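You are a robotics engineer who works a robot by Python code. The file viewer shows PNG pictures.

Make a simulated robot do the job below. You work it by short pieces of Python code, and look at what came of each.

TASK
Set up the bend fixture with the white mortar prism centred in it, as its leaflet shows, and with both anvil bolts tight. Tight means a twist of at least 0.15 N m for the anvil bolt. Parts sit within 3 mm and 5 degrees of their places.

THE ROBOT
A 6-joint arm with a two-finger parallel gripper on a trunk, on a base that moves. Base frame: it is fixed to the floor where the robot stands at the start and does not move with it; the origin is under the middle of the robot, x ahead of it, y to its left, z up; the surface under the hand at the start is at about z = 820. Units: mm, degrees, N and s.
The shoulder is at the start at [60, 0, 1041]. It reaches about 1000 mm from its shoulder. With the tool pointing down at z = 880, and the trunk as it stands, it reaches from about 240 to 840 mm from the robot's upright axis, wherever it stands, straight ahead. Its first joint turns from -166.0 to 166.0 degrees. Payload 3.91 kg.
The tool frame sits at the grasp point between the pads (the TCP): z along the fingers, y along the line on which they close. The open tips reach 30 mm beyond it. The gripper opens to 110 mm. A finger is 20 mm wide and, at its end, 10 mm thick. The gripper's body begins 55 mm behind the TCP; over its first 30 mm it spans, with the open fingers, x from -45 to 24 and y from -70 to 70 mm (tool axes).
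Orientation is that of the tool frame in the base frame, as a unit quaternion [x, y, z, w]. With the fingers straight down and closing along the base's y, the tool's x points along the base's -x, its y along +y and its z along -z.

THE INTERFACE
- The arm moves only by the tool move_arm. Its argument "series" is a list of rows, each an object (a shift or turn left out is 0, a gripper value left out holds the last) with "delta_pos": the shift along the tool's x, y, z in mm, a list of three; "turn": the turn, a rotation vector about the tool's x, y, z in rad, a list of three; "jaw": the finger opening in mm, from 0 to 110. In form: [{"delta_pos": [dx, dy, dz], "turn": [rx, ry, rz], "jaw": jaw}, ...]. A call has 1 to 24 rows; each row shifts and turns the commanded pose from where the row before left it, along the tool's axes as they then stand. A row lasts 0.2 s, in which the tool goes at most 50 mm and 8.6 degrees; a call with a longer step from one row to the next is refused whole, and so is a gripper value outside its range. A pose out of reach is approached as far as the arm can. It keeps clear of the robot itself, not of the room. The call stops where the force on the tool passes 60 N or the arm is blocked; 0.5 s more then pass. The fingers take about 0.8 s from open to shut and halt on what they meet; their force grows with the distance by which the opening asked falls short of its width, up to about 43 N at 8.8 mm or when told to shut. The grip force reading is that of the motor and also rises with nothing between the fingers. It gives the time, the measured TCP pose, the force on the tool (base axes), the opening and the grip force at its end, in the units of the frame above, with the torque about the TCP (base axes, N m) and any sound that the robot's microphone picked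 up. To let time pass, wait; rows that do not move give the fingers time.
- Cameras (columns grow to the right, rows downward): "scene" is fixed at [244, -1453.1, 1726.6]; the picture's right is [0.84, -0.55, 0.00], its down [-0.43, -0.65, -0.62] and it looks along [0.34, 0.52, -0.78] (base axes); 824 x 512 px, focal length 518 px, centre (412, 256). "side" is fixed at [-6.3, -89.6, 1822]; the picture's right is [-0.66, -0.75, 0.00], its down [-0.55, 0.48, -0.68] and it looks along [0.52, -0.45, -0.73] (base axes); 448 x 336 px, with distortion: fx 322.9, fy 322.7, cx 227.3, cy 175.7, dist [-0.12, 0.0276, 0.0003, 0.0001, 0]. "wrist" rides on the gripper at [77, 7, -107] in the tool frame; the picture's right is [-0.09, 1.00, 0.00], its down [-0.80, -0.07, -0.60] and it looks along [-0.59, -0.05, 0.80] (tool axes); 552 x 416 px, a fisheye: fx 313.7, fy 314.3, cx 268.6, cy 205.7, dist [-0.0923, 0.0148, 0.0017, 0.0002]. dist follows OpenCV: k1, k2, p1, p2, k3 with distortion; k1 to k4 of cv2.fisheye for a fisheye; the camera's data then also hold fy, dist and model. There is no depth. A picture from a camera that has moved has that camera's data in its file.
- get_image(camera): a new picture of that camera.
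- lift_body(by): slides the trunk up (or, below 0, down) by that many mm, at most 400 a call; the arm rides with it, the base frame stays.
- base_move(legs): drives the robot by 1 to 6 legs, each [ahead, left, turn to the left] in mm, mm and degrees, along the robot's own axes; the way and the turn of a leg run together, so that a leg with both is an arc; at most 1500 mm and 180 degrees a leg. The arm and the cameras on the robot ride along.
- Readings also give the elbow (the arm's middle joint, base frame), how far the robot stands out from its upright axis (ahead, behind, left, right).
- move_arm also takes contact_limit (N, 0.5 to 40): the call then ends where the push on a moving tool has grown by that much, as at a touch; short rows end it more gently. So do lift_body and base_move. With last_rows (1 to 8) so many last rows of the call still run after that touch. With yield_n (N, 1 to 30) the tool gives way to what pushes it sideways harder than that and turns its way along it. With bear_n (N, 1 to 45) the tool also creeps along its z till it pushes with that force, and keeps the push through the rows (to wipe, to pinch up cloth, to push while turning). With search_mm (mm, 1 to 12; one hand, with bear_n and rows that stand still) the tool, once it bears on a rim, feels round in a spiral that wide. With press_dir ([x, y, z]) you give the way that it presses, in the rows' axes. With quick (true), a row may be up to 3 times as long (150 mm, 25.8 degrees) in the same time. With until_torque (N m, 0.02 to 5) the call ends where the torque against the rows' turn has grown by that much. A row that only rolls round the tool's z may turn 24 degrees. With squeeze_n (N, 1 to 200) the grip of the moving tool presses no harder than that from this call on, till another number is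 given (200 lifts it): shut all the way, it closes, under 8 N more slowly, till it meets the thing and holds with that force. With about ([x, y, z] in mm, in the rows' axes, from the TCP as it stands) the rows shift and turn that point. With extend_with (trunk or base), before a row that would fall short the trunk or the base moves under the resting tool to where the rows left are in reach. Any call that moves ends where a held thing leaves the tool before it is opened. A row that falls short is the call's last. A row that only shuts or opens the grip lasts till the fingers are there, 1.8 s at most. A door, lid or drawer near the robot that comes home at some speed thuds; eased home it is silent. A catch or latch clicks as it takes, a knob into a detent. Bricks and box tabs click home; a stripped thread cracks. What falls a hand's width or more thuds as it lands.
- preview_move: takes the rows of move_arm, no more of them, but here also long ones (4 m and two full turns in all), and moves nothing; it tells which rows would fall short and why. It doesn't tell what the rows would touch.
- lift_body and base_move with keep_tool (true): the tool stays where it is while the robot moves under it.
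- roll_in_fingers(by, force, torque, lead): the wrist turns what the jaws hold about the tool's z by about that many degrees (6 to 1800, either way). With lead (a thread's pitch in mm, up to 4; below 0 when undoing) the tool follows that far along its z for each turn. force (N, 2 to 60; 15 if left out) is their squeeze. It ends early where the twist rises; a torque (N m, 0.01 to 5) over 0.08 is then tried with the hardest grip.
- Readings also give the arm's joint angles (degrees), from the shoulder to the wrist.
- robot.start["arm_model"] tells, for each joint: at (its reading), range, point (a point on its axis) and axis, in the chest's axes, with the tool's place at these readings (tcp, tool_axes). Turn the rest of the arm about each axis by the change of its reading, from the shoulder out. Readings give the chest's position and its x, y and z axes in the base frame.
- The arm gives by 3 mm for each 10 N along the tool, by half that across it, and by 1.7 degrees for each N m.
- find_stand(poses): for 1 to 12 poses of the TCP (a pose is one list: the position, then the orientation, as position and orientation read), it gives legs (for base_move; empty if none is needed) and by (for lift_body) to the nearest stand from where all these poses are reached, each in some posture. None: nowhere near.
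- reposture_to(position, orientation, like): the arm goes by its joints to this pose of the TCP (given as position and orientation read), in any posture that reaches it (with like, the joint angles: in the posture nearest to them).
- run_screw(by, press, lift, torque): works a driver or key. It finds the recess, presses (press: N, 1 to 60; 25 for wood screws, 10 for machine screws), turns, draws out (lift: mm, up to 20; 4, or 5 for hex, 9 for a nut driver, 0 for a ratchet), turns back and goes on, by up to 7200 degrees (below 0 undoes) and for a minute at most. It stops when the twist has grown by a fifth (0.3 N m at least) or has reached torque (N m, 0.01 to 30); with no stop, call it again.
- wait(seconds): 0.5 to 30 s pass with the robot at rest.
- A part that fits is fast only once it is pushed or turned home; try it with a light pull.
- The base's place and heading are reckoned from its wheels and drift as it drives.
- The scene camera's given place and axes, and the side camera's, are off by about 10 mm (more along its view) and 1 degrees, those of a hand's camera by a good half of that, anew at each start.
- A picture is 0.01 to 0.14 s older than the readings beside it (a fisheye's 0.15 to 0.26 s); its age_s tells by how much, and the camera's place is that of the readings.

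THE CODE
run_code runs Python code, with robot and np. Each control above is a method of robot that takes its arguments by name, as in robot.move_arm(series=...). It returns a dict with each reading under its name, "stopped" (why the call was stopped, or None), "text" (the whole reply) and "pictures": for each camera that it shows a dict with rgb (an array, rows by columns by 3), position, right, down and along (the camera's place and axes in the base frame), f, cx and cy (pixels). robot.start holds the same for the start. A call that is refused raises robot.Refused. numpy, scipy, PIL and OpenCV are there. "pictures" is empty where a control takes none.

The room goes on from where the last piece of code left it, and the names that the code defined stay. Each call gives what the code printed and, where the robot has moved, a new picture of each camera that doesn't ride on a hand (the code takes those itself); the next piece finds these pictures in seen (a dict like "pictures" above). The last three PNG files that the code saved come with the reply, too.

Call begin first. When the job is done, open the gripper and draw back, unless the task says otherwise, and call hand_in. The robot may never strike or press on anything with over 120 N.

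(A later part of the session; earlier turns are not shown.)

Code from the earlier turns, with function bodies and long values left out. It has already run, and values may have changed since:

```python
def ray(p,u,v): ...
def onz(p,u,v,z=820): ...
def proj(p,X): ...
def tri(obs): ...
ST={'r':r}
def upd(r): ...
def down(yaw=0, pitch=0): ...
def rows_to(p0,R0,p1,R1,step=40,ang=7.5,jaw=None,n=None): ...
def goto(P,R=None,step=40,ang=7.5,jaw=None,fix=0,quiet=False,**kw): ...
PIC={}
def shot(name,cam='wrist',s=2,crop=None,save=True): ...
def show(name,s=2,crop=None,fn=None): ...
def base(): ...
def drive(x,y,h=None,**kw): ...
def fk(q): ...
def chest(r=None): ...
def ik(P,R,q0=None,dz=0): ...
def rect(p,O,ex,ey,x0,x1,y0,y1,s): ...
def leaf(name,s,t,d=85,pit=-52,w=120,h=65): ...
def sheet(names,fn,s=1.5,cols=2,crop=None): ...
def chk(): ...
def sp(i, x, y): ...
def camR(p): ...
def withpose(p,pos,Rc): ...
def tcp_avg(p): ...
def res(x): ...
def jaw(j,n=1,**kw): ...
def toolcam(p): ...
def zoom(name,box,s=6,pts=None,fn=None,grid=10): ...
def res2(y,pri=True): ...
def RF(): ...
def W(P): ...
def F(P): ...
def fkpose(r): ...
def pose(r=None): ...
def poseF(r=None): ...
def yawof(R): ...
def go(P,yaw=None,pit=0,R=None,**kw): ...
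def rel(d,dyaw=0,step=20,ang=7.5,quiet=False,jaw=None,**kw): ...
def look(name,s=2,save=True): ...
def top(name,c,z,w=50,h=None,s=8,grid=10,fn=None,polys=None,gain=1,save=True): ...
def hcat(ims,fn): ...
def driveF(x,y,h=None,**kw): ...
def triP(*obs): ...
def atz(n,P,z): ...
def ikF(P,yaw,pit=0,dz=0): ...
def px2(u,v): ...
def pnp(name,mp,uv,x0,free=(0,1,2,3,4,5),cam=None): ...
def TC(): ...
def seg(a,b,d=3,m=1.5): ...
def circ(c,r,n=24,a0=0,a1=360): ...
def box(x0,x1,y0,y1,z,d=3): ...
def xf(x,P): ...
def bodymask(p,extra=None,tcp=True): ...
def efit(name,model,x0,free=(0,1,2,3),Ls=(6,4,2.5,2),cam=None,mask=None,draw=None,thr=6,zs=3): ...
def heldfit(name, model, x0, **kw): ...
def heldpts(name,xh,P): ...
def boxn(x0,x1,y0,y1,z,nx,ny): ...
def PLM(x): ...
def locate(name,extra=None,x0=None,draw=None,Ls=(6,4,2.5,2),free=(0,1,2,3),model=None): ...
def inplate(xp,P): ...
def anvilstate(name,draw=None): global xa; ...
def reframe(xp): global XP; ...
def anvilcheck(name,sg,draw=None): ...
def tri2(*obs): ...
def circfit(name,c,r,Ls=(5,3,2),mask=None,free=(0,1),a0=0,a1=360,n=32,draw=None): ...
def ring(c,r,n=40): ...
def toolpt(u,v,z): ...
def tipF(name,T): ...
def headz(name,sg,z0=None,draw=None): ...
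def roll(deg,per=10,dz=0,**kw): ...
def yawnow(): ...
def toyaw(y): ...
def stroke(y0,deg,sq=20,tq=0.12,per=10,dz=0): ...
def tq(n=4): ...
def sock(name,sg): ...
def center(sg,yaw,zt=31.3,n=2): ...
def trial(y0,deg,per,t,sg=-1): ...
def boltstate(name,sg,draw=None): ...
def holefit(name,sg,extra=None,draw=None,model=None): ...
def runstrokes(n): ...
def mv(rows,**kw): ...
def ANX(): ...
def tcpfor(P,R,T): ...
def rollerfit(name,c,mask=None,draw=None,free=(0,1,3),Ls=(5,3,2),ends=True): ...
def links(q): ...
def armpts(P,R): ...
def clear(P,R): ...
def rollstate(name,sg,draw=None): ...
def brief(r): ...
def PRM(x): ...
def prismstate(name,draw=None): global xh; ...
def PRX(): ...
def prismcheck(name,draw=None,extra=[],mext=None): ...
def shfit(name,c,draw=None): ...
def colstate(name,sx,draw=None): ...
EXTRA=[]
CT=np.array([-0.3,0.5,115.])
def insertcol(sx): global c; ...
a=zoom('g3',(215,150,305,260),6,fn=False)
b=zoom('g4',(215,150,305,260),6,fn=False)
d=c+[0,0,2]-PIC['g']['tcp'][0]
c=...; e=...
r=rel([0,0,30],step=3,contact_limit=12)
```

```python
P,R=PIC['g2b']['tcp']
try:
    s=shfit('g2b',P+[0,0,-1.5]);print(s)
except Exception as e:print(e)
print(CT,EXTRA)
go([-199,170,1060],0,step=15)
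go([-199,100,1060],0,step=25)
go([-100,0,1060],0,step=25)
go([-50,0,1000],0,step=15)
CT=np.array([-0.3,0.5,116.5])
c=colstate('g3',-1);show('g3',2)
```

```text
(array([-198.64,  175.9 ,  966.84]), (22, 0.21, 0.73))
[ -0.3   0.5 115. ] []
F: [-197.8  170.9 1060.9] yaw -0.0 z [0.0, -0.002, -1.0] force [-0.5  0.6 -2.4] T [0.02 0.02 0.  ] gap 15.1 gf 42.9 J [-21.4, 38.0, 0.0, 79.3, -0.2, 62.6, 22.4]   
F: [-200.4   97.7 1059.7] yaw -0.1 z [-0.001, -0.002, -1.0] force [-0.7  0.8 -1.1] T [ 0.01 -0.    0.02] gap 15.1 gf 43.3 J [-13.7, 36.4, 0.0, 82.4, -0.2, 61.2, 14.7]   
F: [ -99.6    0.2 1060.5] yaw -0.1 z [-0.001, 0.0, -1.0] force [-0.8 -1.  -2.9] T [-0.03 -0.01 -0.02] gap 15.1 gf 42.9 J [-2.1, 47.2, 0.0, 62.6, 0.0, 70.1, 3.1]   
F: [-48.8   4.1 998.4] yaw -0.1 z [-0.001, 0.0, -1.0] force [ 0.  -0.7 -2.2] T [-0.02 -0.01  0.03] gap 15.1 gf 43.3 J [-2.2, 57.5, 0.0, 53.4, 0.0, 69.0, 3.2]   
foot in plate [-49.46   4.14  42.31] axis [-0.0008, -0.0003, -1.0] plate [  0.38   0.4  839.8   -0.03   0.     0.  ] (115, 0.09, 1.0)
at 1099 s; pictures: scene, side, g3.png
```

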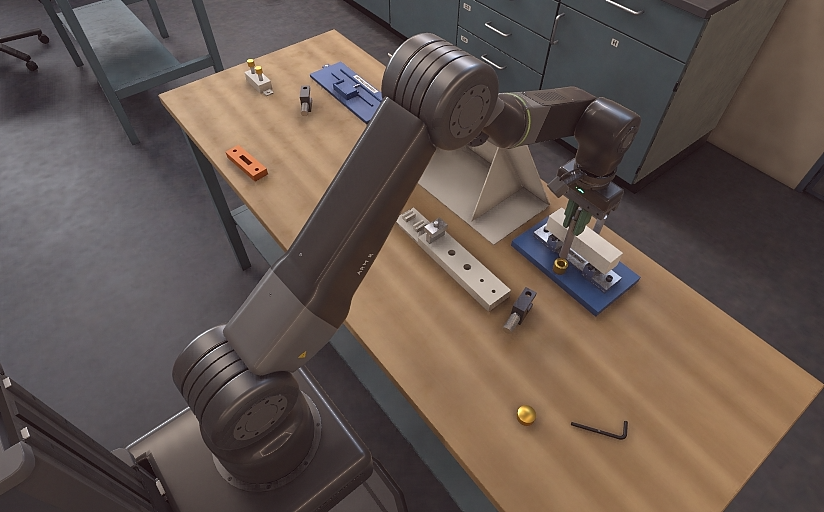

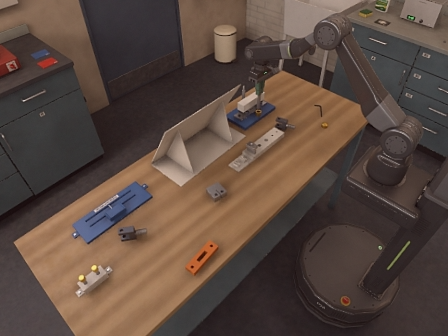

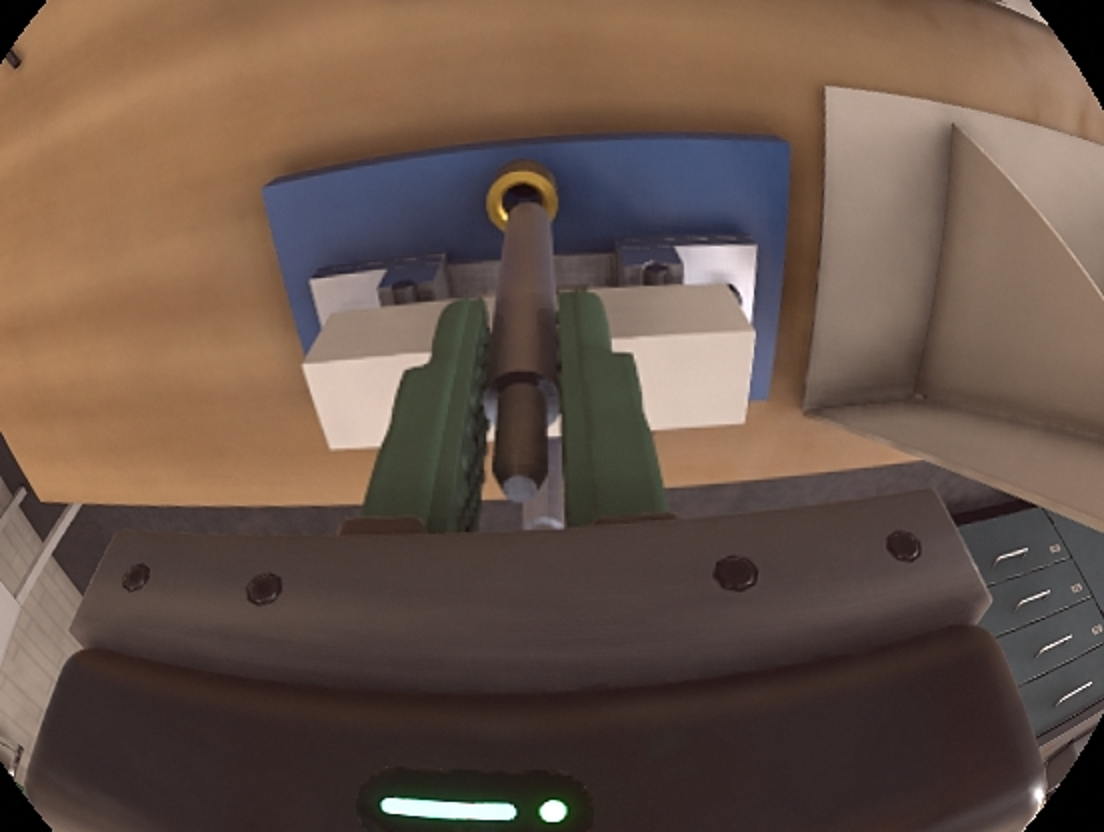

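```python
P,R=PIC['g2b']['tcp'];print(R.inv().apply(s[0]-P))
P,R=PIC['g3']['tcp'];s2=shfit('g3',P+R.apply([-0.5,0,2]));print(R.inv().apply(s2[0]-P),s2[1])
CT=np.array([-0.5,0.4,116.2])
c=colstate('g3',-1)
insertcol(-1)
```

```text
[-0.9   0.05  1.5 ]
[-1.24 -0.03  2.  ] (23, 0.18, 0.78)
foot in plate [-49.25   4.04  42.65] axis [-0.0007, -0.0003, -1.0] plate [  0.38   0.37 839.79  -0.04   0.     0.  ] (119, 0.1, 0.99)
F: [-49.2  -0.5 981.9] yaw -0.1 z [-0.002, 0.0, -1.0] force [ 1.3  0.1 -2.1] T [-0.   -0.01 -0.01] gap 15.1 gf 42.8 J [-1.8, 58.6, 0.0, 54.0, 0.0, 67.4, 2.8]   
foot in plate [-49.47  -0.44  26.78] axis [-0.0019, -0.0009, -1.0] plate [  0.32   0.06 838.98  -0.01   0.     0.  ] (115, 0.13, 0.99)
F: [-50.1   0.6 971.8] yaw -0.1 z [-0.002, 0.003, -1.0] force [-0.6  2.  -1.6] T [0.13 0.09 0.03] gap 15.1 gf 42.6 J [-1.8, 59.4, 0.0, 54.2, 0.3, 66.5, 2.6]   
foot in plate [-50.02   0.74  16.09] axis [-0.0025, 0.0044, -1.0] plate [ -0.03   0.36 839.51  -0.03   0.     0.  ] (109, 0.11, 1.0)
F: [-49.6   0.3 951.2] yaw -0.1 z [0.001, 0.003, -1.0] force [ 0.7  1.4 -1.8] T [ 0.13 -0.09  0.01] gap 15.1 gf 42.9 J [-1.8, 60.8, 0.0, 55.0, 0.2, 64.0, 2.7]   
foot in plate [-50.38   0.62  -4.71] axis [0.0001, 0.0031, -1.0] plate [  0.36   0.1  839.29  -0.03   0.     0.  ] (91, 0.11, 0.99)
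F: [-49.9   0.1 950.9] yaw -0.1 z [0.0, 0.004, -1.0] force [ 0.   1.9 -1.5] T [ 0.15 -0.04  0.02] gap 15.1 gf 42.9 J [-1.8, 60.8, 0.0, 55.1, 0.2, 64.0, 2.7]   ['mean force: [0.6, 1.29, -2.57]']
at 1106 s; pictures: scene, side, z.png
```

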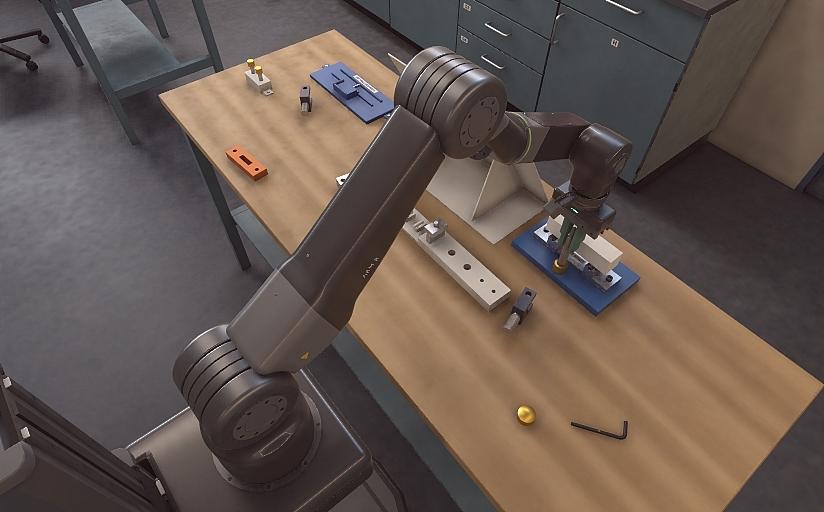

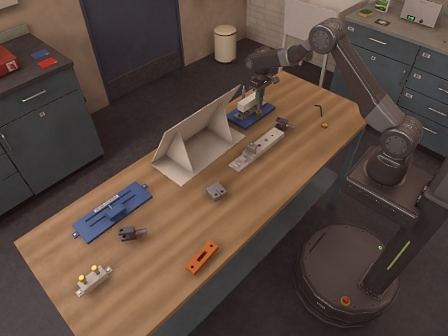

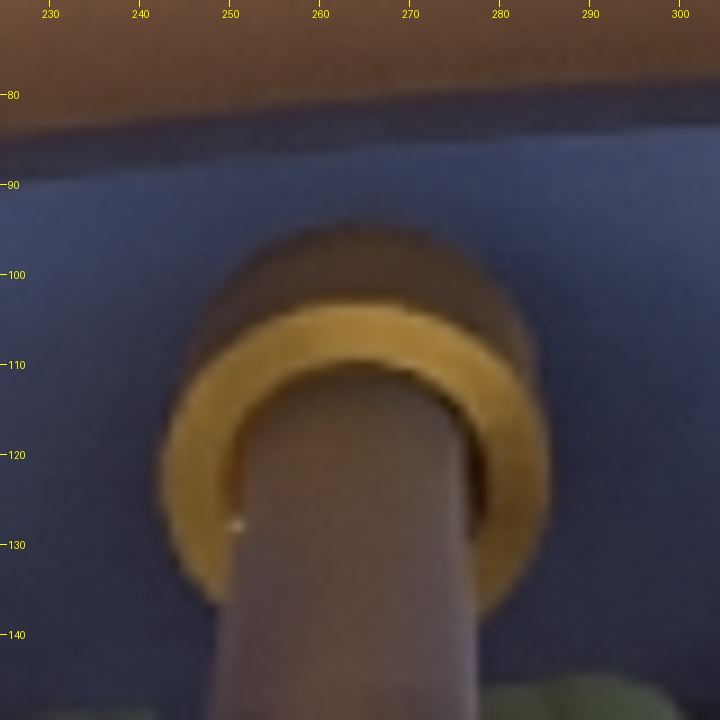

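```python
r=rel([0,0.3,-7],step=2,contact_limit=7)
r=rel([0,0,-5],step=1,contact_limit=7);print(r['stopped'])
c=colstate('g3',-1);brief(ST['r'])
```

```text
F: [-49.6   0.1 944.6] yaw -0.1 z [-0.002, 0.004, -1.0] force [-0.3  1.5 -1.5] T [ 0.16  0.01 -0.02] gap 15.1 gf 43.1 J [-1.8, 61.5, 0.0, 54.9, 0.2, 63.7, 2.6]   
F: [-49.5   1.  941.4] yaw -0.1 z [-0.003, 0.004, -1.0] force [-2.4  2.3  3.3] T [ 0.2   0.13 -0.04] gap 15.1 gf 42.7 J [-1.8, 61.9, 0.0, 54.6, 0.3, 63.6, 2.5]   
None
foot in plate [-50.2    0.65 -14.42] axis [-0.0049, 0.0042, -1.0] plate [  0.11   0.8  839.55   0.03   0.     0.  ] (85, 0.12, 1.0)
F: [-49.6   1.  941.3] yaw -0.1 z [-0.005, 0.004, -1.0] force [-1.8  2.3  2.6] T [0.21 0.19 0.02] gap 15.1 gf 43.5 J [-1.8, 61.9, 0.0, 54.6, 0.3, 63.7, 2.6]   ['mean force: [-2.21, 2.26, 2.8]']
at 1109 s; pictures: scene, side
```

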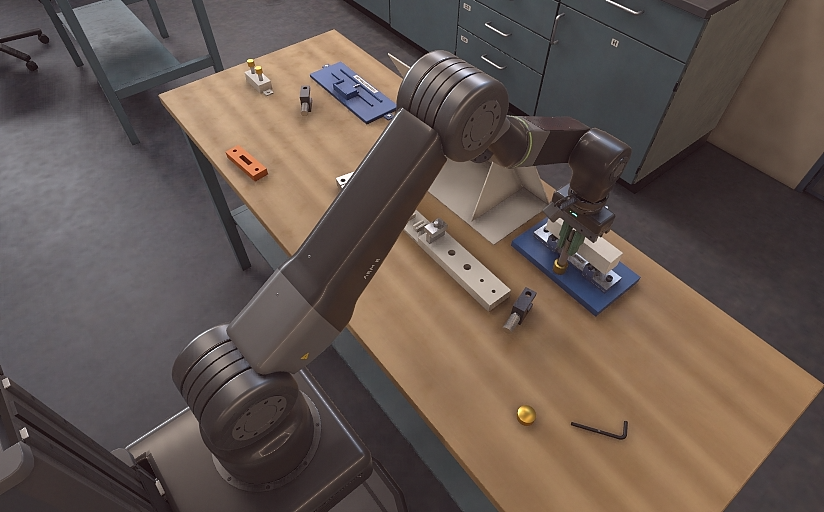

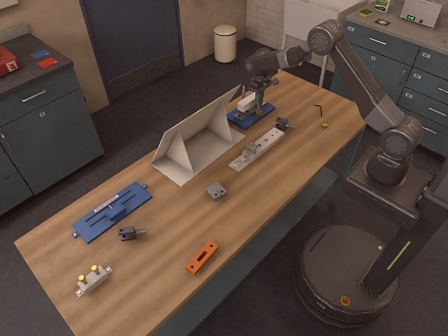

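```python
r=jaw(32);brief(r)
look('g4',save=False);print(shfit('g4',np.array([-50,0.5,939.5])))
rel([0,0,70],step=10,contact_limit=10)
go([-20,0,1030],0,step=15)
look('g5')
for sx in(-1,1):
    try:print(shfit('g5',np.array([50*sx,0.5,939.5])))
    except Exception as e:print(e)
```

```text
F: [-48.8  -0.5 942. ] yaw -0.1 z [-0.005, 0.008, -1.0] force [0.7 0.5 0.2] T [0.02 0.05 0.  ] gap 32.2 gf 0.1 J [-1.7, 61.9, 0.0, 54.5, 0.5, 63.8, 2.4]   ['mean force: [-0.31, 0.59, -0.21]']
(array([-48.63,   0.98, 939.5 ]), (22, 0.12, 0.86))
F: [ -51.3    1.2 1010.6] yaw -0.2 z [0.001, 0.002, -1.0] force [ 0.5  0.  -1. ] T [-0.02  0.01 -0.02] gap 32.2 gf 0.1 J [-1.9, 56.5, 0.0, 53.4, 0.1, 70.0, 2.9]   
F: [ -21.3    0.  1027.8] yaw 0.4 z [-0.003, 0.002, -1.0] force [-0.5  0.7  0. ] T [-0.02  0.03  0.03] gap 32.2 gf 0.0 J [-1.7, 59.5, 0.0, 44.2, 0.1, 76.4, 2.2]   
(array([-49.81,   0.27, 939.5 ]), (24, 0.18, 1.0))
(array([ 50.34,   0.1 , 939.5 ]), (24, 0.06, 0.96))
at 1115 s; pictures: scene, side, g5.png
```

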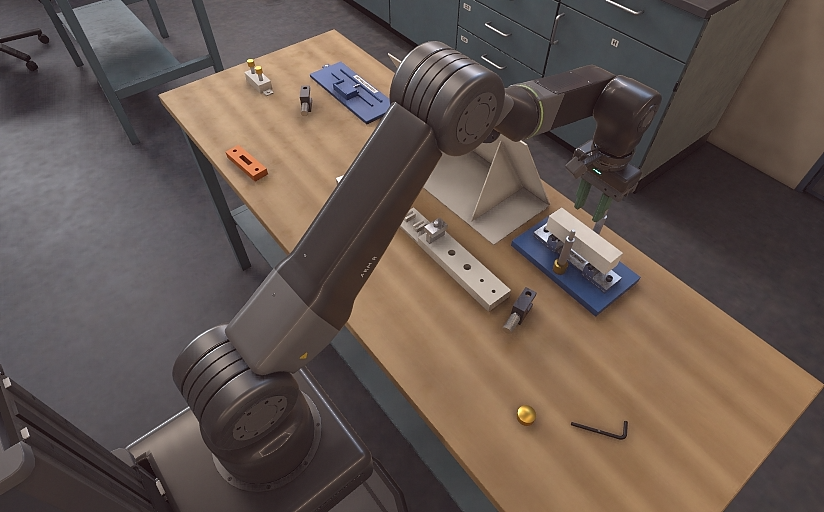

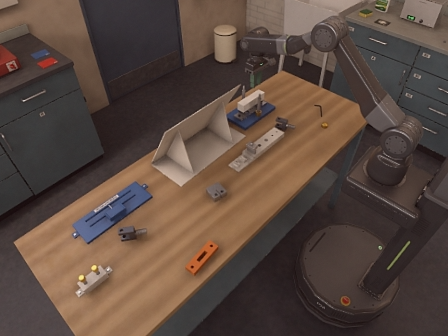

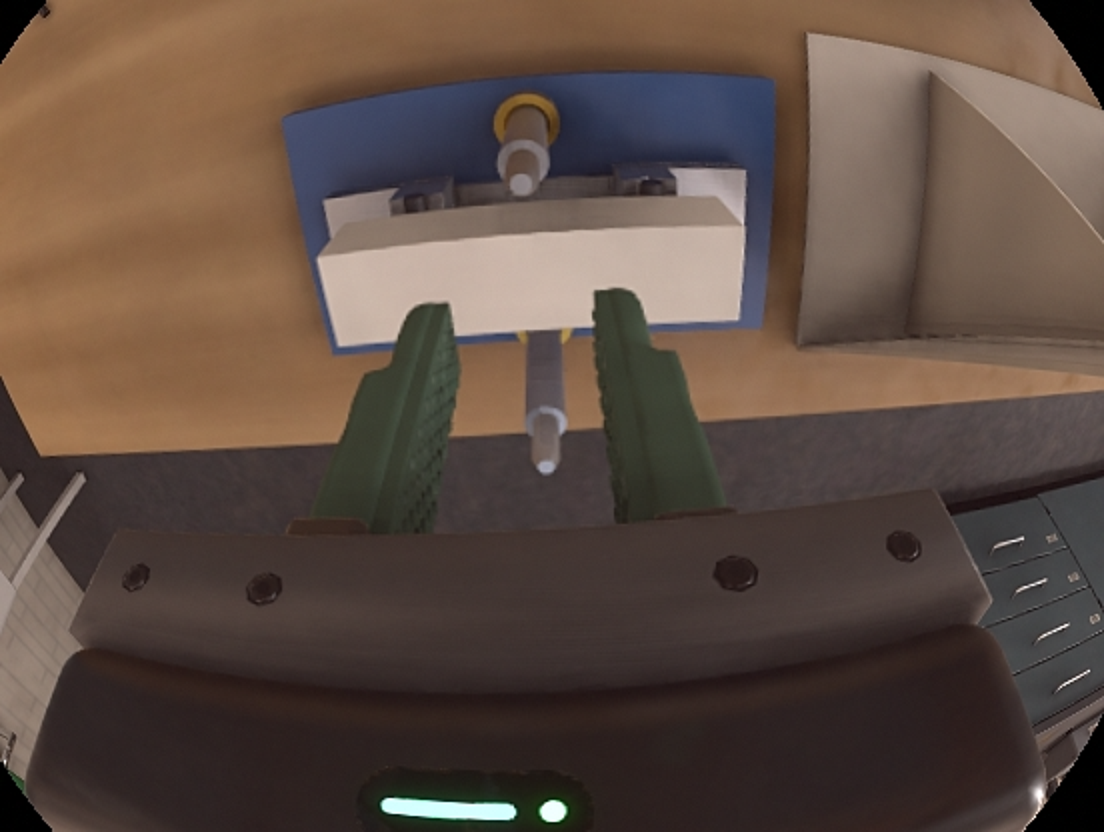

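```python
for P,y in [([-270,0,1060],0),([-330,250,1060],30),([-400,500,1060],60),([-420,720,1000],90),([-420,745,850],90)]:
    print(P,clear(np.array(P,float),down(y,0)))
go([-270,0,1060],0,step=30)
go([-330,250,1060],30,step=35)
go([-400,500,1060],60,step=35)
go([-420,725,980],90,step=30,jaw=70)
look('x1')
```

```text
[-270, 0, 1060] (189, array([-3., 29.,  0., 95., -0., 56.,  4.]), np.float64(0.0))
[-330, 250, 1060] (204, array([-38.,  28.,   0.,  96.,  -0.,  56.,   8.]), np.float64(0.0))
[-400, 500, 1060] (264, array([-63.,  41.,   0.,  73.,  -0.,  65.,   3.]), np.float64(0.0))
[-420, 720, 1000] (319, array([-72.,  70.,   0.,  26.,  -0.,  83., -18.]), np.float64(0.0))
[-420, 745, 850] (350, array([-72.,  86.,   0.,  18.,  -0.,  76., -17.]), np.float64(0.0))
F: [-268.1    1.4 1060.1] yaw -0.1 z [0.005, 0.002, -1.0] force [ 0.9 -0.   0.4] T [-0.01  0.01  0.04] gap 32.2 gf 0.0 J [-3.3, 28.9, 0.0, 95.0, 0.1, 55.8, 4.2]   
F: [-331.   249.4 1059.5] yaw 30.1 z [-0.001, -0.003, -1.0] force [-0.3  0.1  0.1] T [-0.01  0.    0.01] gap 32.2 gf 0.1 J [-37.4, 28.3, 0.0, 96.0, -0.1, 55.8, 8.2]   
F: [-398.7  500.4 1060.5] yaw 59.8 z [0.001, -0.0, -1.0] force [ 0.8 -0.1 -0.1] T [ 0.    0.02 -0.02] gap 32.2 gf 0.1 J [-62.2, 41.5, 0.0, 73.2, 0.0, 65.2, 3.2]   
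F: [-420.7  724.2  978.2] yaw 90.2 z [-0.001, -0.004, -1.0] force [ 0.2  0.1 -0.6] T [-0.04 -0.02 -0.01] gap 70.4 gf 0.1 J [-71.5, 71.9, 0.0, 26.6, 0.0, 81.6, -17.9]
at 1125 s; pictures: scene, side, x1.png
```

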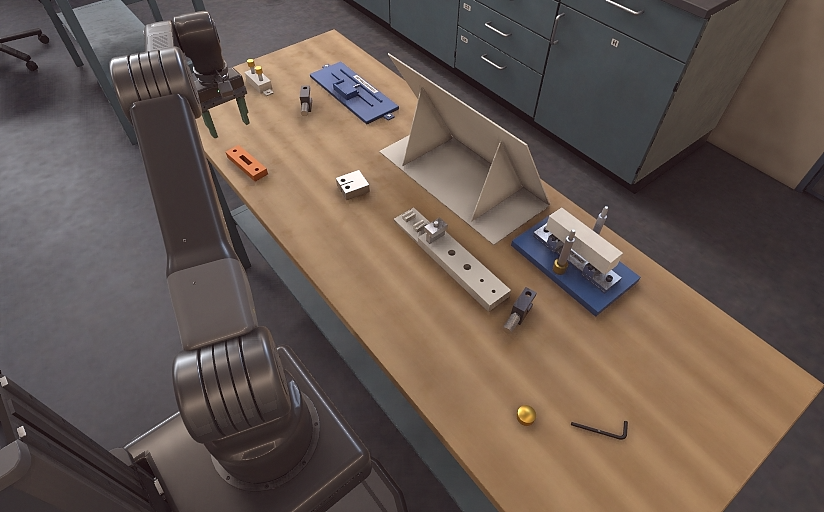

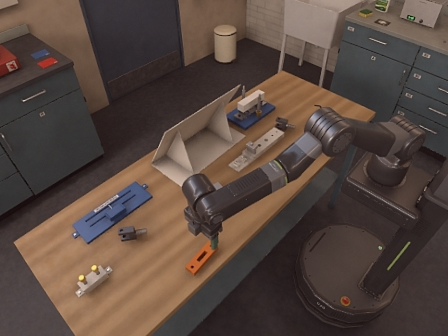

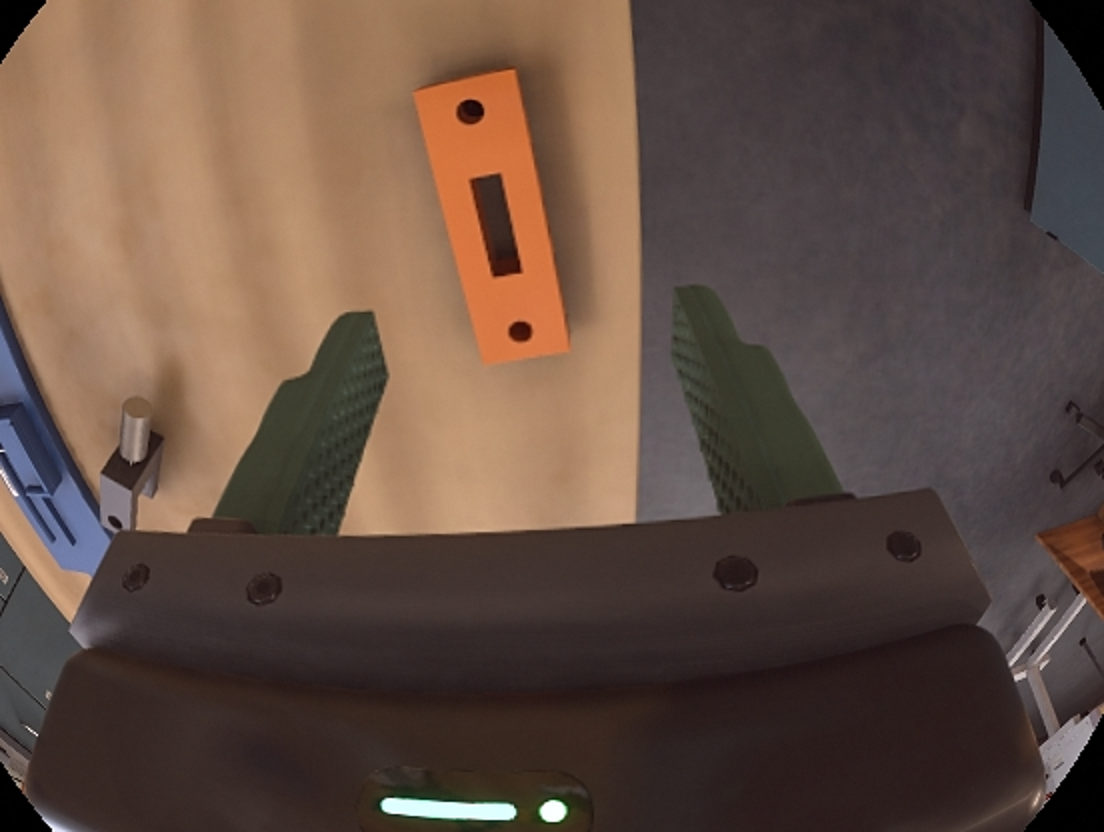

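```python
p=PIC['x1']
pts=[(414,92),(515,69),(570,350),(484,365),(470,111),(520,331),(470,179),(501,173),(522,273),(494,277)]
for z in (834,838.5,843):
    Q=np.array([onz(p,*px2(*q),z=z) for q in pts]);print(z,Q[:,:2].round(1).tolist(),'holes',np.linalg.norm(Q[4]-Q[5]).round(2),'len',np.linalg.norm(Q[1]-Q[2]).round(1),'w',np.linalg.norm(Q[0]-Q[1]).round(1))
Q=np.array([onz(p,*px2(*q),z=838.5) for q in pts]);cx=(Q[4]+Q[5])/2;d=Q[5]-Q[4];yawx=np.degrees(np.arctan2(d[1],d[0]));print(cx,yawx)
go([cx[0],cx[1],915],yawx,step=15)
look('x2')
```

```text
834 [[-379.3, 673.4], [-419.5, 668.9], [-432.6, 797.7], [-392.6, 802.6], [-400.4, 684.8], [-410.9, 786.2], [-397.3, 713.9], [-410.0, 712.6], [-414.3, 758.0], [-402.2, 758.8]] holes 101.93 len 129.5 w 40.4
838.5 [[-380.2, 673.0], [-419.7, 668.6], [-432.5, 795.1], [-393.3, 799.8], [-401.0, 684.2], [-411.2, 783.7], [-397.9, 712.7], [-410.3, 711.5], [-414.6, 756.1], [-402.8, 756.9]] holes 100.06 len 127.1 w 39.7
843 [[-381.1, 672.7], [-419.9, 668.3], [-432.5, 792.4], [-394.0, 797.1], [-401.5, 683.6], [-411.6, 781.3], [-398.5, 711.6], [-410.7, 710.4], [-414.9, 754.2], [-403.3, 755.0]] holes 98.2 len 124.7 w 39.0
[-406.1   733.97  838.5 ] 95.86711755632514
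F: [-406.9  734.2  916.5] yaw 95.9 z [-0.006, 0.001, -1.0] force [ 0.6 -0.5 -0.4] T [ 0.    0.03 -0.03] gap 70.4 gf 0.0 J [-70.6, 78.6, 0.0, 22.1, 0.5, 79.2, -24.6]
at 1127 s; pictures: scene, side, x2.png
```

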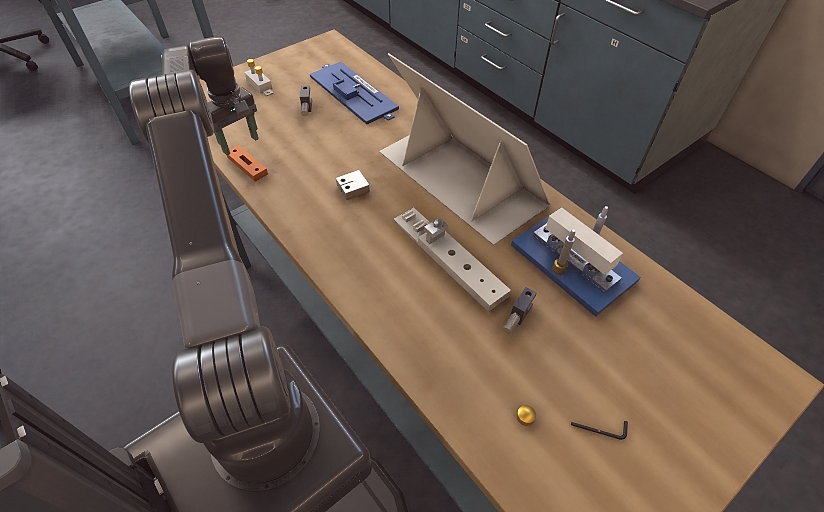

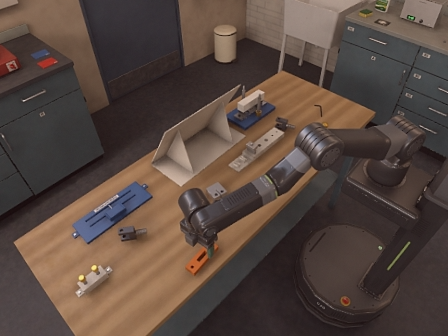

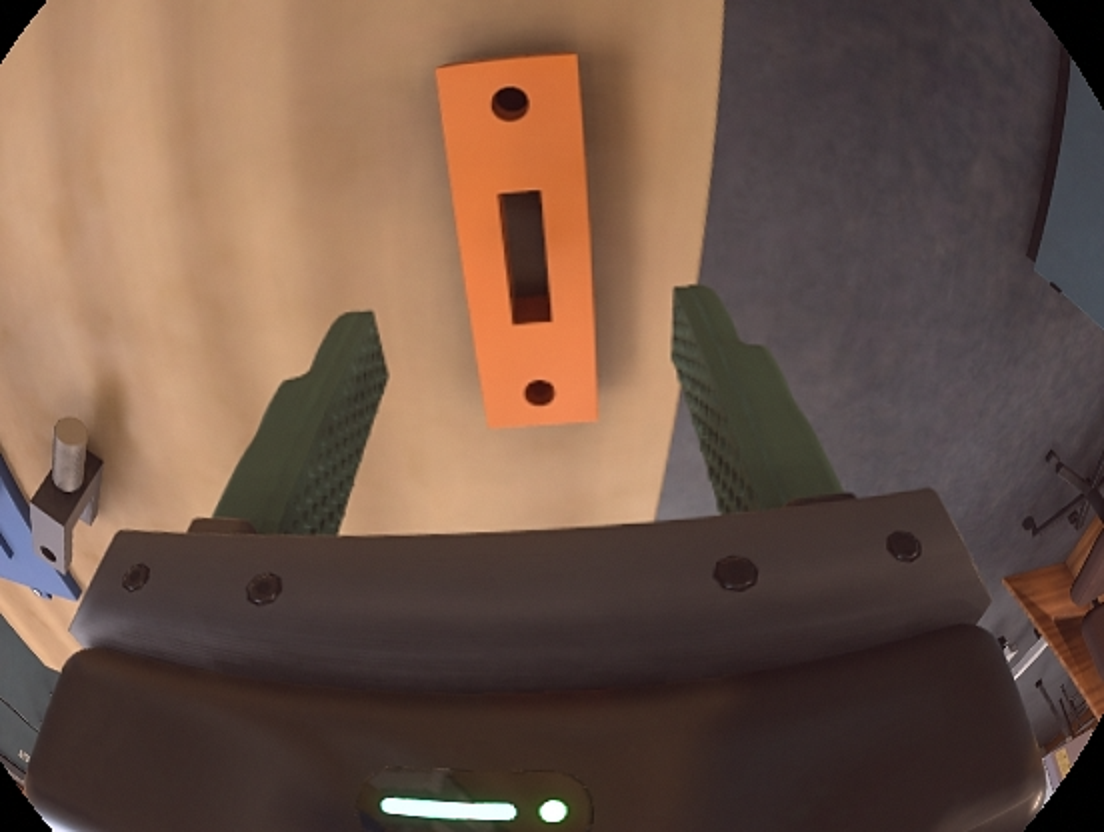

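```python
XH=np.vstack([box(-64,64,-20,20,0,4),circ((50,0,0),5.5,16),circ((-50,0,0),5.5,16),box(-22.7,22.7,-6.3,6.3,0,3)])
for n in('x1','x2'):
    x,e=efit(n,XH,[cx[0],cx[1],838.5,yawx,0,0],draw=n+'f',zs=4);print(x.round(2),e)
xx=x
def XHm(q):return np.vstack([boxn(-q[0],q[0],-q[1],q[1],0,30,10),circ((50,0,0),q[2],16),circ((-50,0,0),q[2],16),boxn(-q[3],q[3],-q[4],q[4],0,14,4)])
x,e=efit('x2',lambda x:XHm(x[6:]),np.r_[xx,64,20,5.5,22.7,6.3],free=(0,1,2,3,6,7,8,9,10));print(x.round(2),e);XQ=x[6:]
# slot bottom edge -> thickness
p=PIC['x2']
for z in (815,818.5,822):print(z,inplate(x[:6],onz(p,*px2(531,296),z=z)).round(1))
```

```text
[-406.03  734.28  838.     95.89    0.      0.  ] (154, 0.11, 1.0)
[-406.44  734.62  837.64   95.88    0.      0.  ] (154, 0.14, 0.99)
[-406.45  734.53  837.96   95.88    0.      0.     63.96   19.92    5.29   22.36    6.36] (148, 0.08, 1.0)
815 [ 23.7  -0.6 -23. ]
818.5 [ 22.1  -0.5 -19.5]
822 [ 20.4  -0.3 -16. ]
at 1127 s; pictures: x1f.png, x2f.png
```

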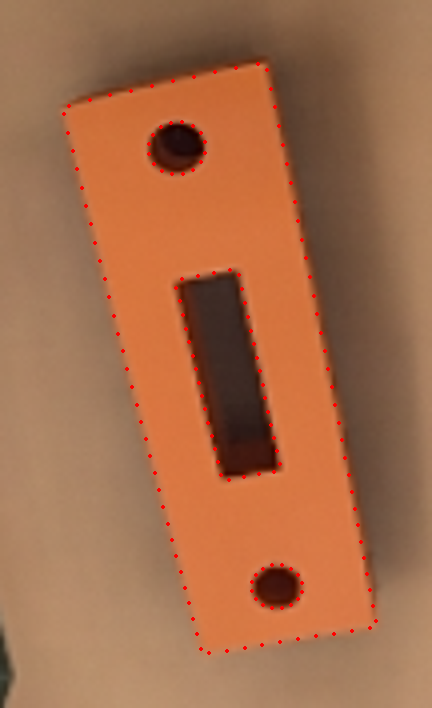

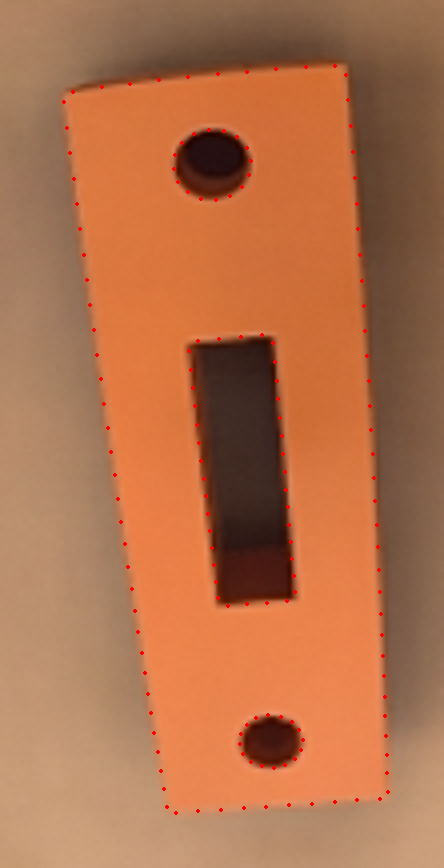

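```python
go([-406.3,734.5,875],95.9,step=10,jaw=58,contact_limit=8)
look('x3',save=False)
def xstate(name,x0):
    P,R=PIC[name]['tcp']
    x,e=efit(name,XHm(XQ),x0,mask=bodymask(PIC[name]));print('xh',x.round(2),e,'tcp',P.round(1));return x,P
x,P=xstate('x3',x[:6])
rel([x[0]-P[0],x[1]-P[1],x[2]+15-P[2]],step=3,contact_limit=6)
look('x3');x,P=xstate('x3',x[:6])
```

```text
F: [-406.5  733.6  874.1] yaw 95.9 z [-0.0, 0.003, -1.0] force [-0.  -0.1 -0.9] T [-0.01 -0.02  0.03] gap 58.3 gf 0.1 J [-70.7, 81.7, 0.0, 22.5, 0.1, 75.4, -24.4]   
xh [-406.92  733.91  838.91   95.98    0.      0.  ] (148, 0.12, 1.0) tcp [-406.4  733.1  874.5]
F: [-407.2  733.2  854.3] yaw 95.9 z [-0.0, 0.002, -1.0] force [-0.3  0.2  0.3] T [-0.   -0.01 -0.01] gap 58.3 gf 0.0 J [-70.7, 83.3, 0.0, 22.3, 0.1, 74.1, -24.3]   
xh [-406.72  733.9   838.7    95.91    0.      0.  ] (119, 0.16, 1.0) tcp [-407.3  732.9  854.4]
at 1132 s; pictures: scene, side, x3.png
```

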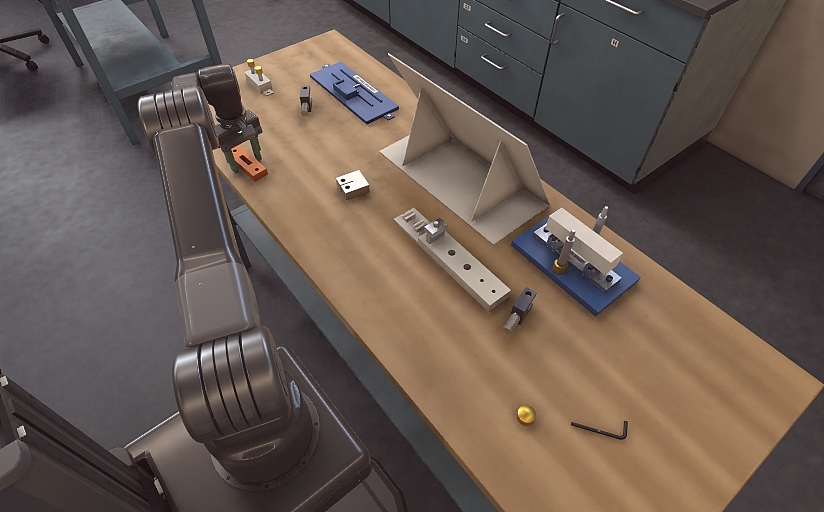

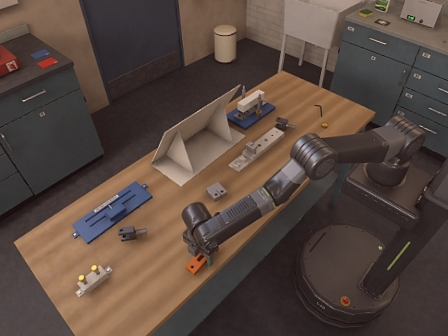

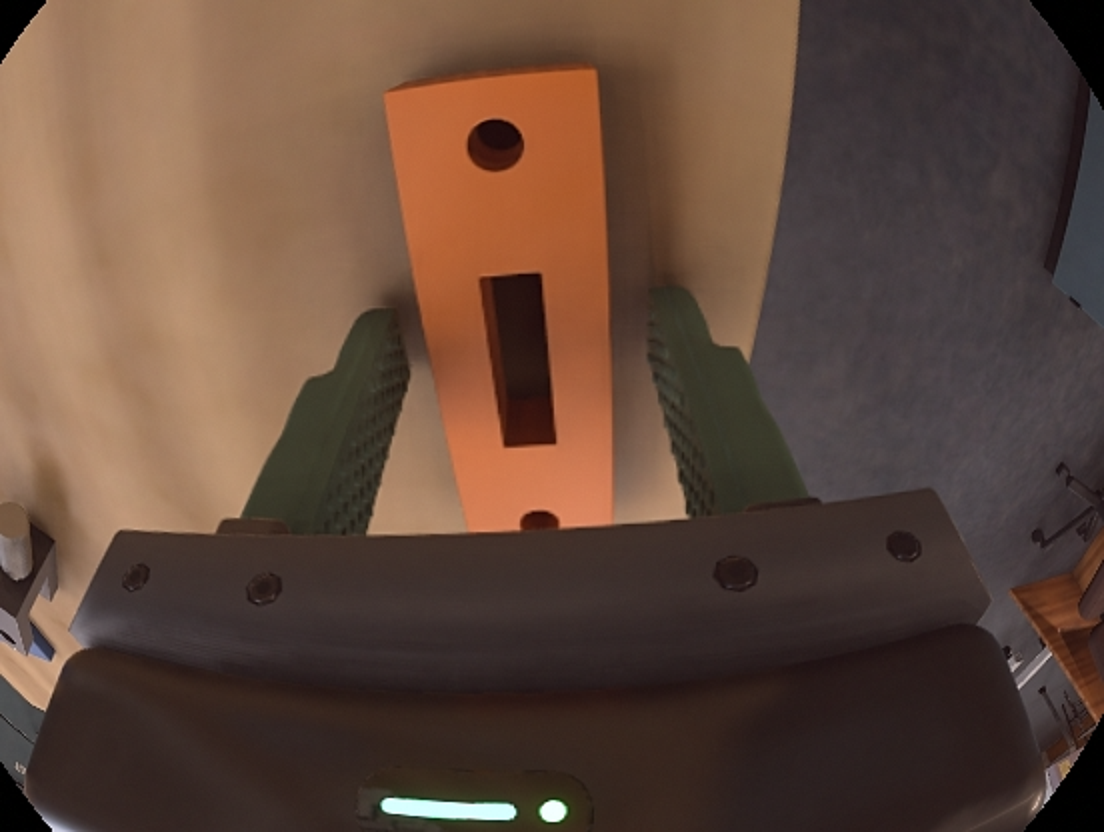

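```python
rel([0,0.8,-2],step=1,contact_limit=5)
r=jaw(0,squeeze_n=200);brief(r)
rel([0,0,30],step=4,contact_limit=12)
rel([0,0,70],step=15)
look('x4')
xh,e=heldfit('x4',XHm(XQ),[0,0,-14,0,0,0],free=(0,1,2,3,4,5),mask=bodymask(PIC['x4']));print(xh.round(2),e)
```

```text
F: [-407.5  734.6  852.9] yaw 95.9 z [-0.0, 0.003, -1.0] force [-0.2  0.4  0.8] T [-0.02  0.    0.01] gap 58.3 gf 0.1 J [-70.8, 83.6, 0.0, 21.9, 0.1, 74.1, -24.3]   
F: [-407.5  735.5  852.4] yaw 95.9 z [-0.002, 0.002, -1.0] force [0.3 0.7 0.8] T [-0.41 -0.02 -0.04] gap 39.7 gf 42.9 J [-70.8, 83.9, 0.0, 21.3, 0.2, 74.6, -24.3]   ['mean force: [-0.4, -0.13, 0.34]']
F: [-407.1  733.2  883.6] yaw 95.9 z [-0.003, 0.001, -1.0] force [-0.5 -0.2 -6.1] T [ 0.02  0.04 -0.04] gap 39.7 gf 43.1 J [-70.7, 81.1, 0.0, 22.2, 0.2, 76.5, -24.4]   
F: [-406.9  734.3  953.7] yaw 95.9 z [-0.003, 0.001, -1.0] force [ 0.1 -1.1 -6.1] T [ 0.    0.   -0.02] gap 39.7 gf 42.5 J [-70.7, 76.1, 0.0, 21.5, 0.2, 82.2, -24.3]   
[ -0.89  -0.06 -13.12  -0.03   0.56   0.63] (97, 0.17, 0.93)
at 1138 s; pictures: scene, side, x4.png
```

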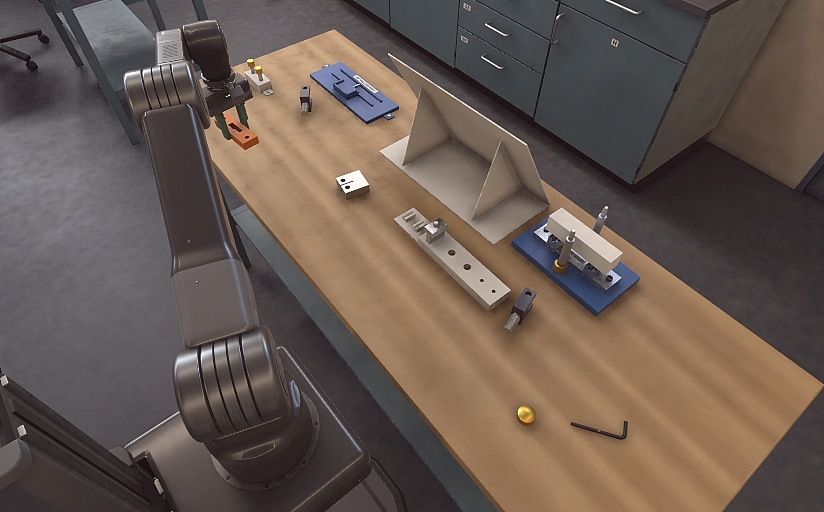

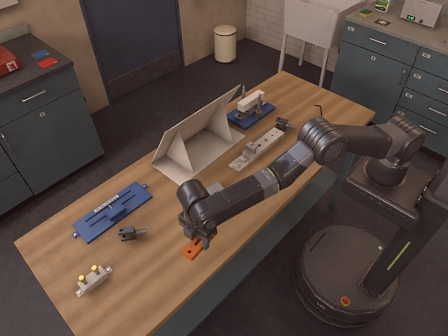

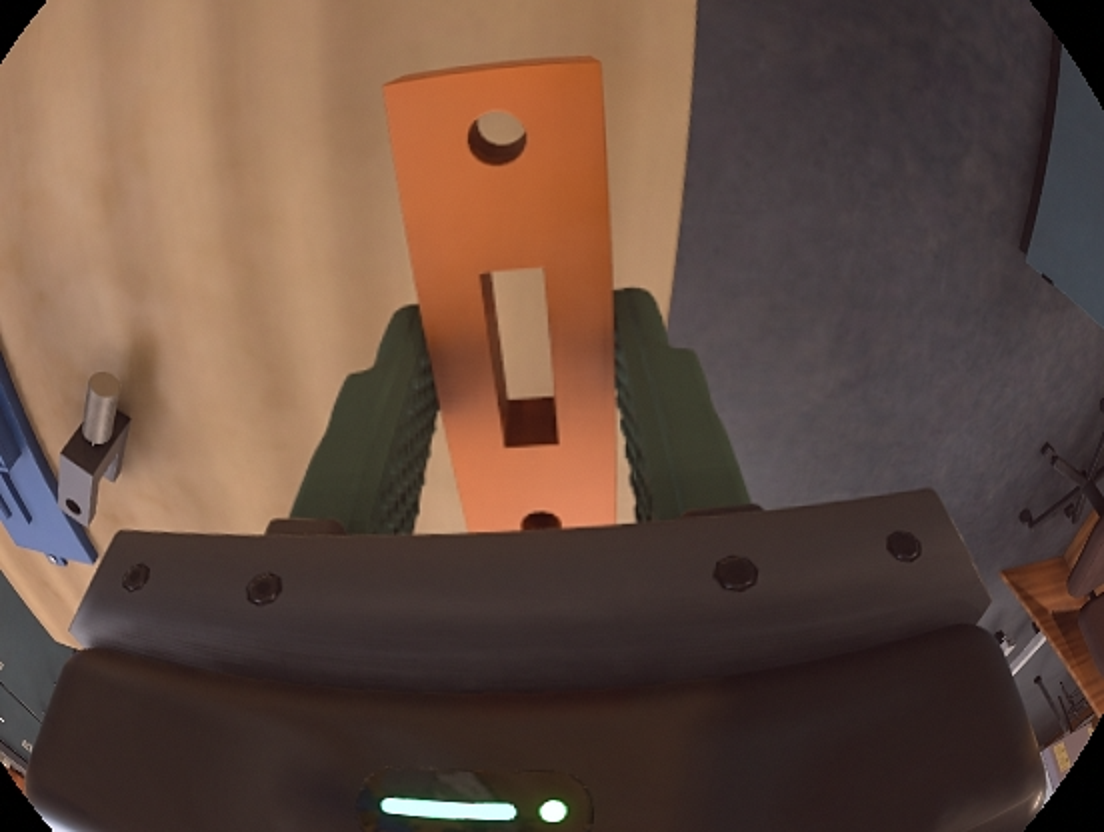

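```python
go([-400,600,1040],80,step=25)
go([-380,450,1060],60,step=25)
go([-330,250,1060],30,step=25)
go([-270,0,1060],0,step=25)
go([-100,0,1050],0,step=25)
go([0,0,1020],0,step=15)
look('x5')
xh,e=heldfit('x5',XHm(XQ),xh,free=(0,1,2,3,4,5),mask=bodymask(PIC['x5']));print(xh.round(2),e)
```

```text
F: [-401.4  599.9 1040.5] yaw 80.1 z [0.004, 0.004, -1.0] force [ 0.   0.  -6.7] T [-0.04 -0.01 -0.01] gap 39.7 gf 42.8 J [-66.5, 52.4, 0.0, 56.1, -0.1, 71.1, -12.7]   
F: [-380.6  451.1 1059.2] yaw 59.9 z [0.003, -0.001, -1.0] force [ 0.   0.  -6.8] T [0.02 0.03 0.01] gap 39.7 gf 43.2 J [-58.1, 38.2, 0.0, 79.2, -0.2, 62.5, -0.8]   
F: [-327.3  248.9 1061.6] yaw 30.2 z [-0.001, -0.004, -1.0] force [ 0.6  1.  -7.2] T [ 0.01 -0.01 -0.01] gap 39.7 gf 42.4 J [-37.1, 28.3, 0.0, 95.5, -0.1, 56.3, 7.9]   
F: [-269.3    0.7 1056.4] yaw -0.2 z [-0.003, 0.007, -1.0] force [ 0.7  0.8 -6.1] T [-0.01 -0.02  0.03] gap 39.7 gf 42.9 J [-3.0, 29.1, 0.0, 95.3, 0.5, 55.7, 3.7]   
F: [-103.4   -1.  1053.3] yaw 0.4 z [0.004, -0.004, -1.0] force [-1.   0.2 -6.7] T [-0.01 -0.05  0.05] gap 39.7 gf 42.9 J [-2.1, 47.2, 0.0, 63.9, -0.2, 68.6, 2.6]   
F: [   1.8    1.6 1021.2] yaw -0.1 z [0.002, -0.003, -1.0] force [ 0.   1.1 -7.6] T [-0.01 -0.02  0.  ] gap 39.7 gf 42.7 J [-1.8, 63.1, 0.0, 38.1, -0.2, 78.6, 2.8]   
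[ -1.06   0.07 -13.24   0.11   0.33  -0.09] (97, 0.18, 0.92)
at 1152 s; pictures: scene, side, x5.png
```

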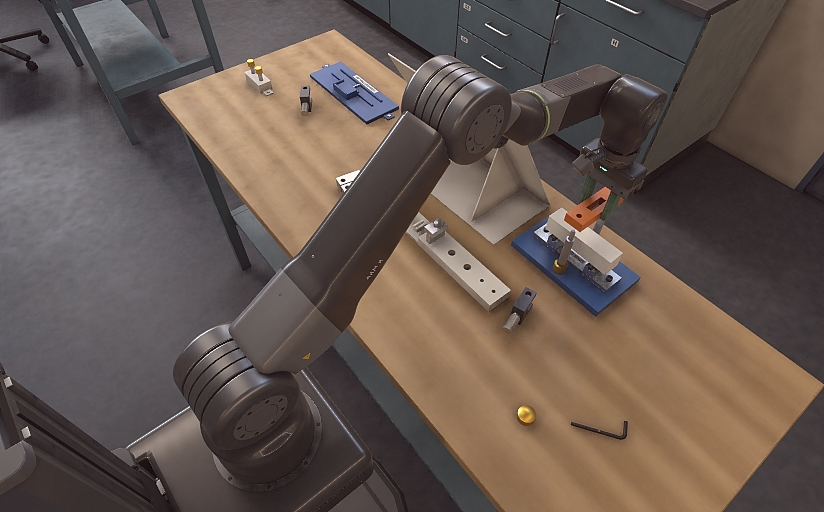

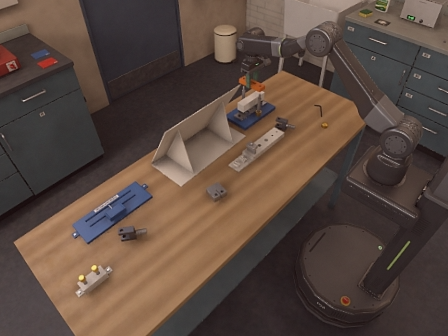

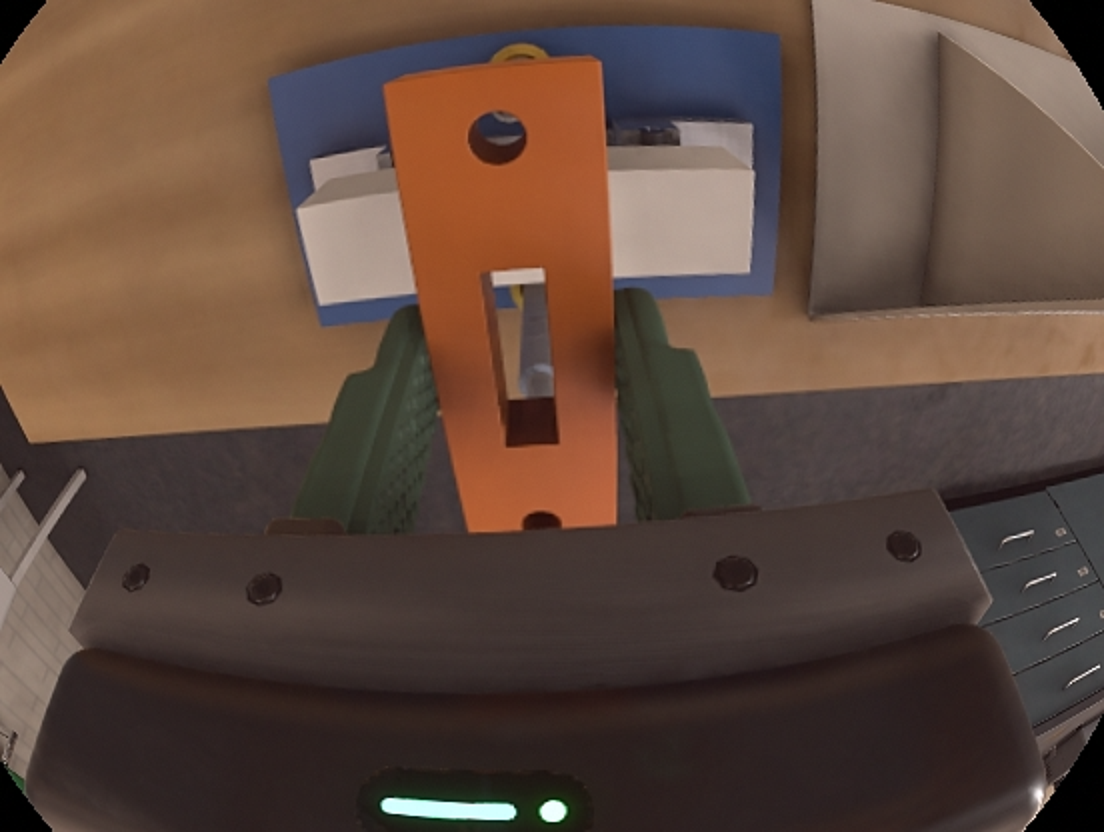

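```python
XHB=np.array([[a,b,c] for a in(-64.5,64.5) for b in (-20.5,20.5) for c in (0.5,-20.5)],float)
def xhstate(name):
    global xh
    look(name,save=False)
    xh,e=heldfit(name,XHm(XQ),xh,free=(0,1,2,3,4),mask=bodymask(PIC[name]),Ls=(3,2))
    xh[5]=0
    ex=[heldpts(name,xh,XHB)]
    xp,e2=locate(name,ANX()+PRX()+ex)
    H=np.array([inplate(xp,q) for q in heldpts(name,xh,[[-50,0,-20],[50,0,-20]])])
    print('held',xh.round(2),e,'plate',xp.round(2),e2);print('holes',H.round(2).tolist())
    return H
H=xhstate('x6')
m=H.mean(0);dy=np.degrees(np.arctan2(H[1,1]-H[0,1],100))
rel([-m[0],-m[1],130-m[2]],dyaw=-dy,step=4,contact_limit=6)
H=xhstate('x6');show('x6',2)
```

```text
held [ -1.07   0.07 -13.23   0.1    0.33   0.  ] (96, 0.18, 0.93) plate [ -0.29   0.39 840.09   0.06   0.     0.  ] (129, 0.12, 0.92)
holes [[-49.24, 0.62, 147.49], [50.76, 0.57, 147.0]]
F: [   1.     0.7 1003.5] yaw -0.1 z [0.001, -0.003, -1.0] force [-0.3 -0.9 -7.3] T [0.01 0.01 0.01] gap 39.7 gf 43.0 J [-1.8, 63.9, 0.0, 39.4, -0.2, 76.5, 2.9]   
held [ -1.06   0.06 -13.24   0.1    0.34   0.  ] (97, 0.17, 0.92) plate [  0.66   0.   840.46  -0.03   0.     0.  ] (109, 0.09, 1.0)
holes [[-50.86, 0.68, 129.37], [49.13, 0.64, 128.84]]
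at 1155 s; pictures: scene, side, x6.png
```

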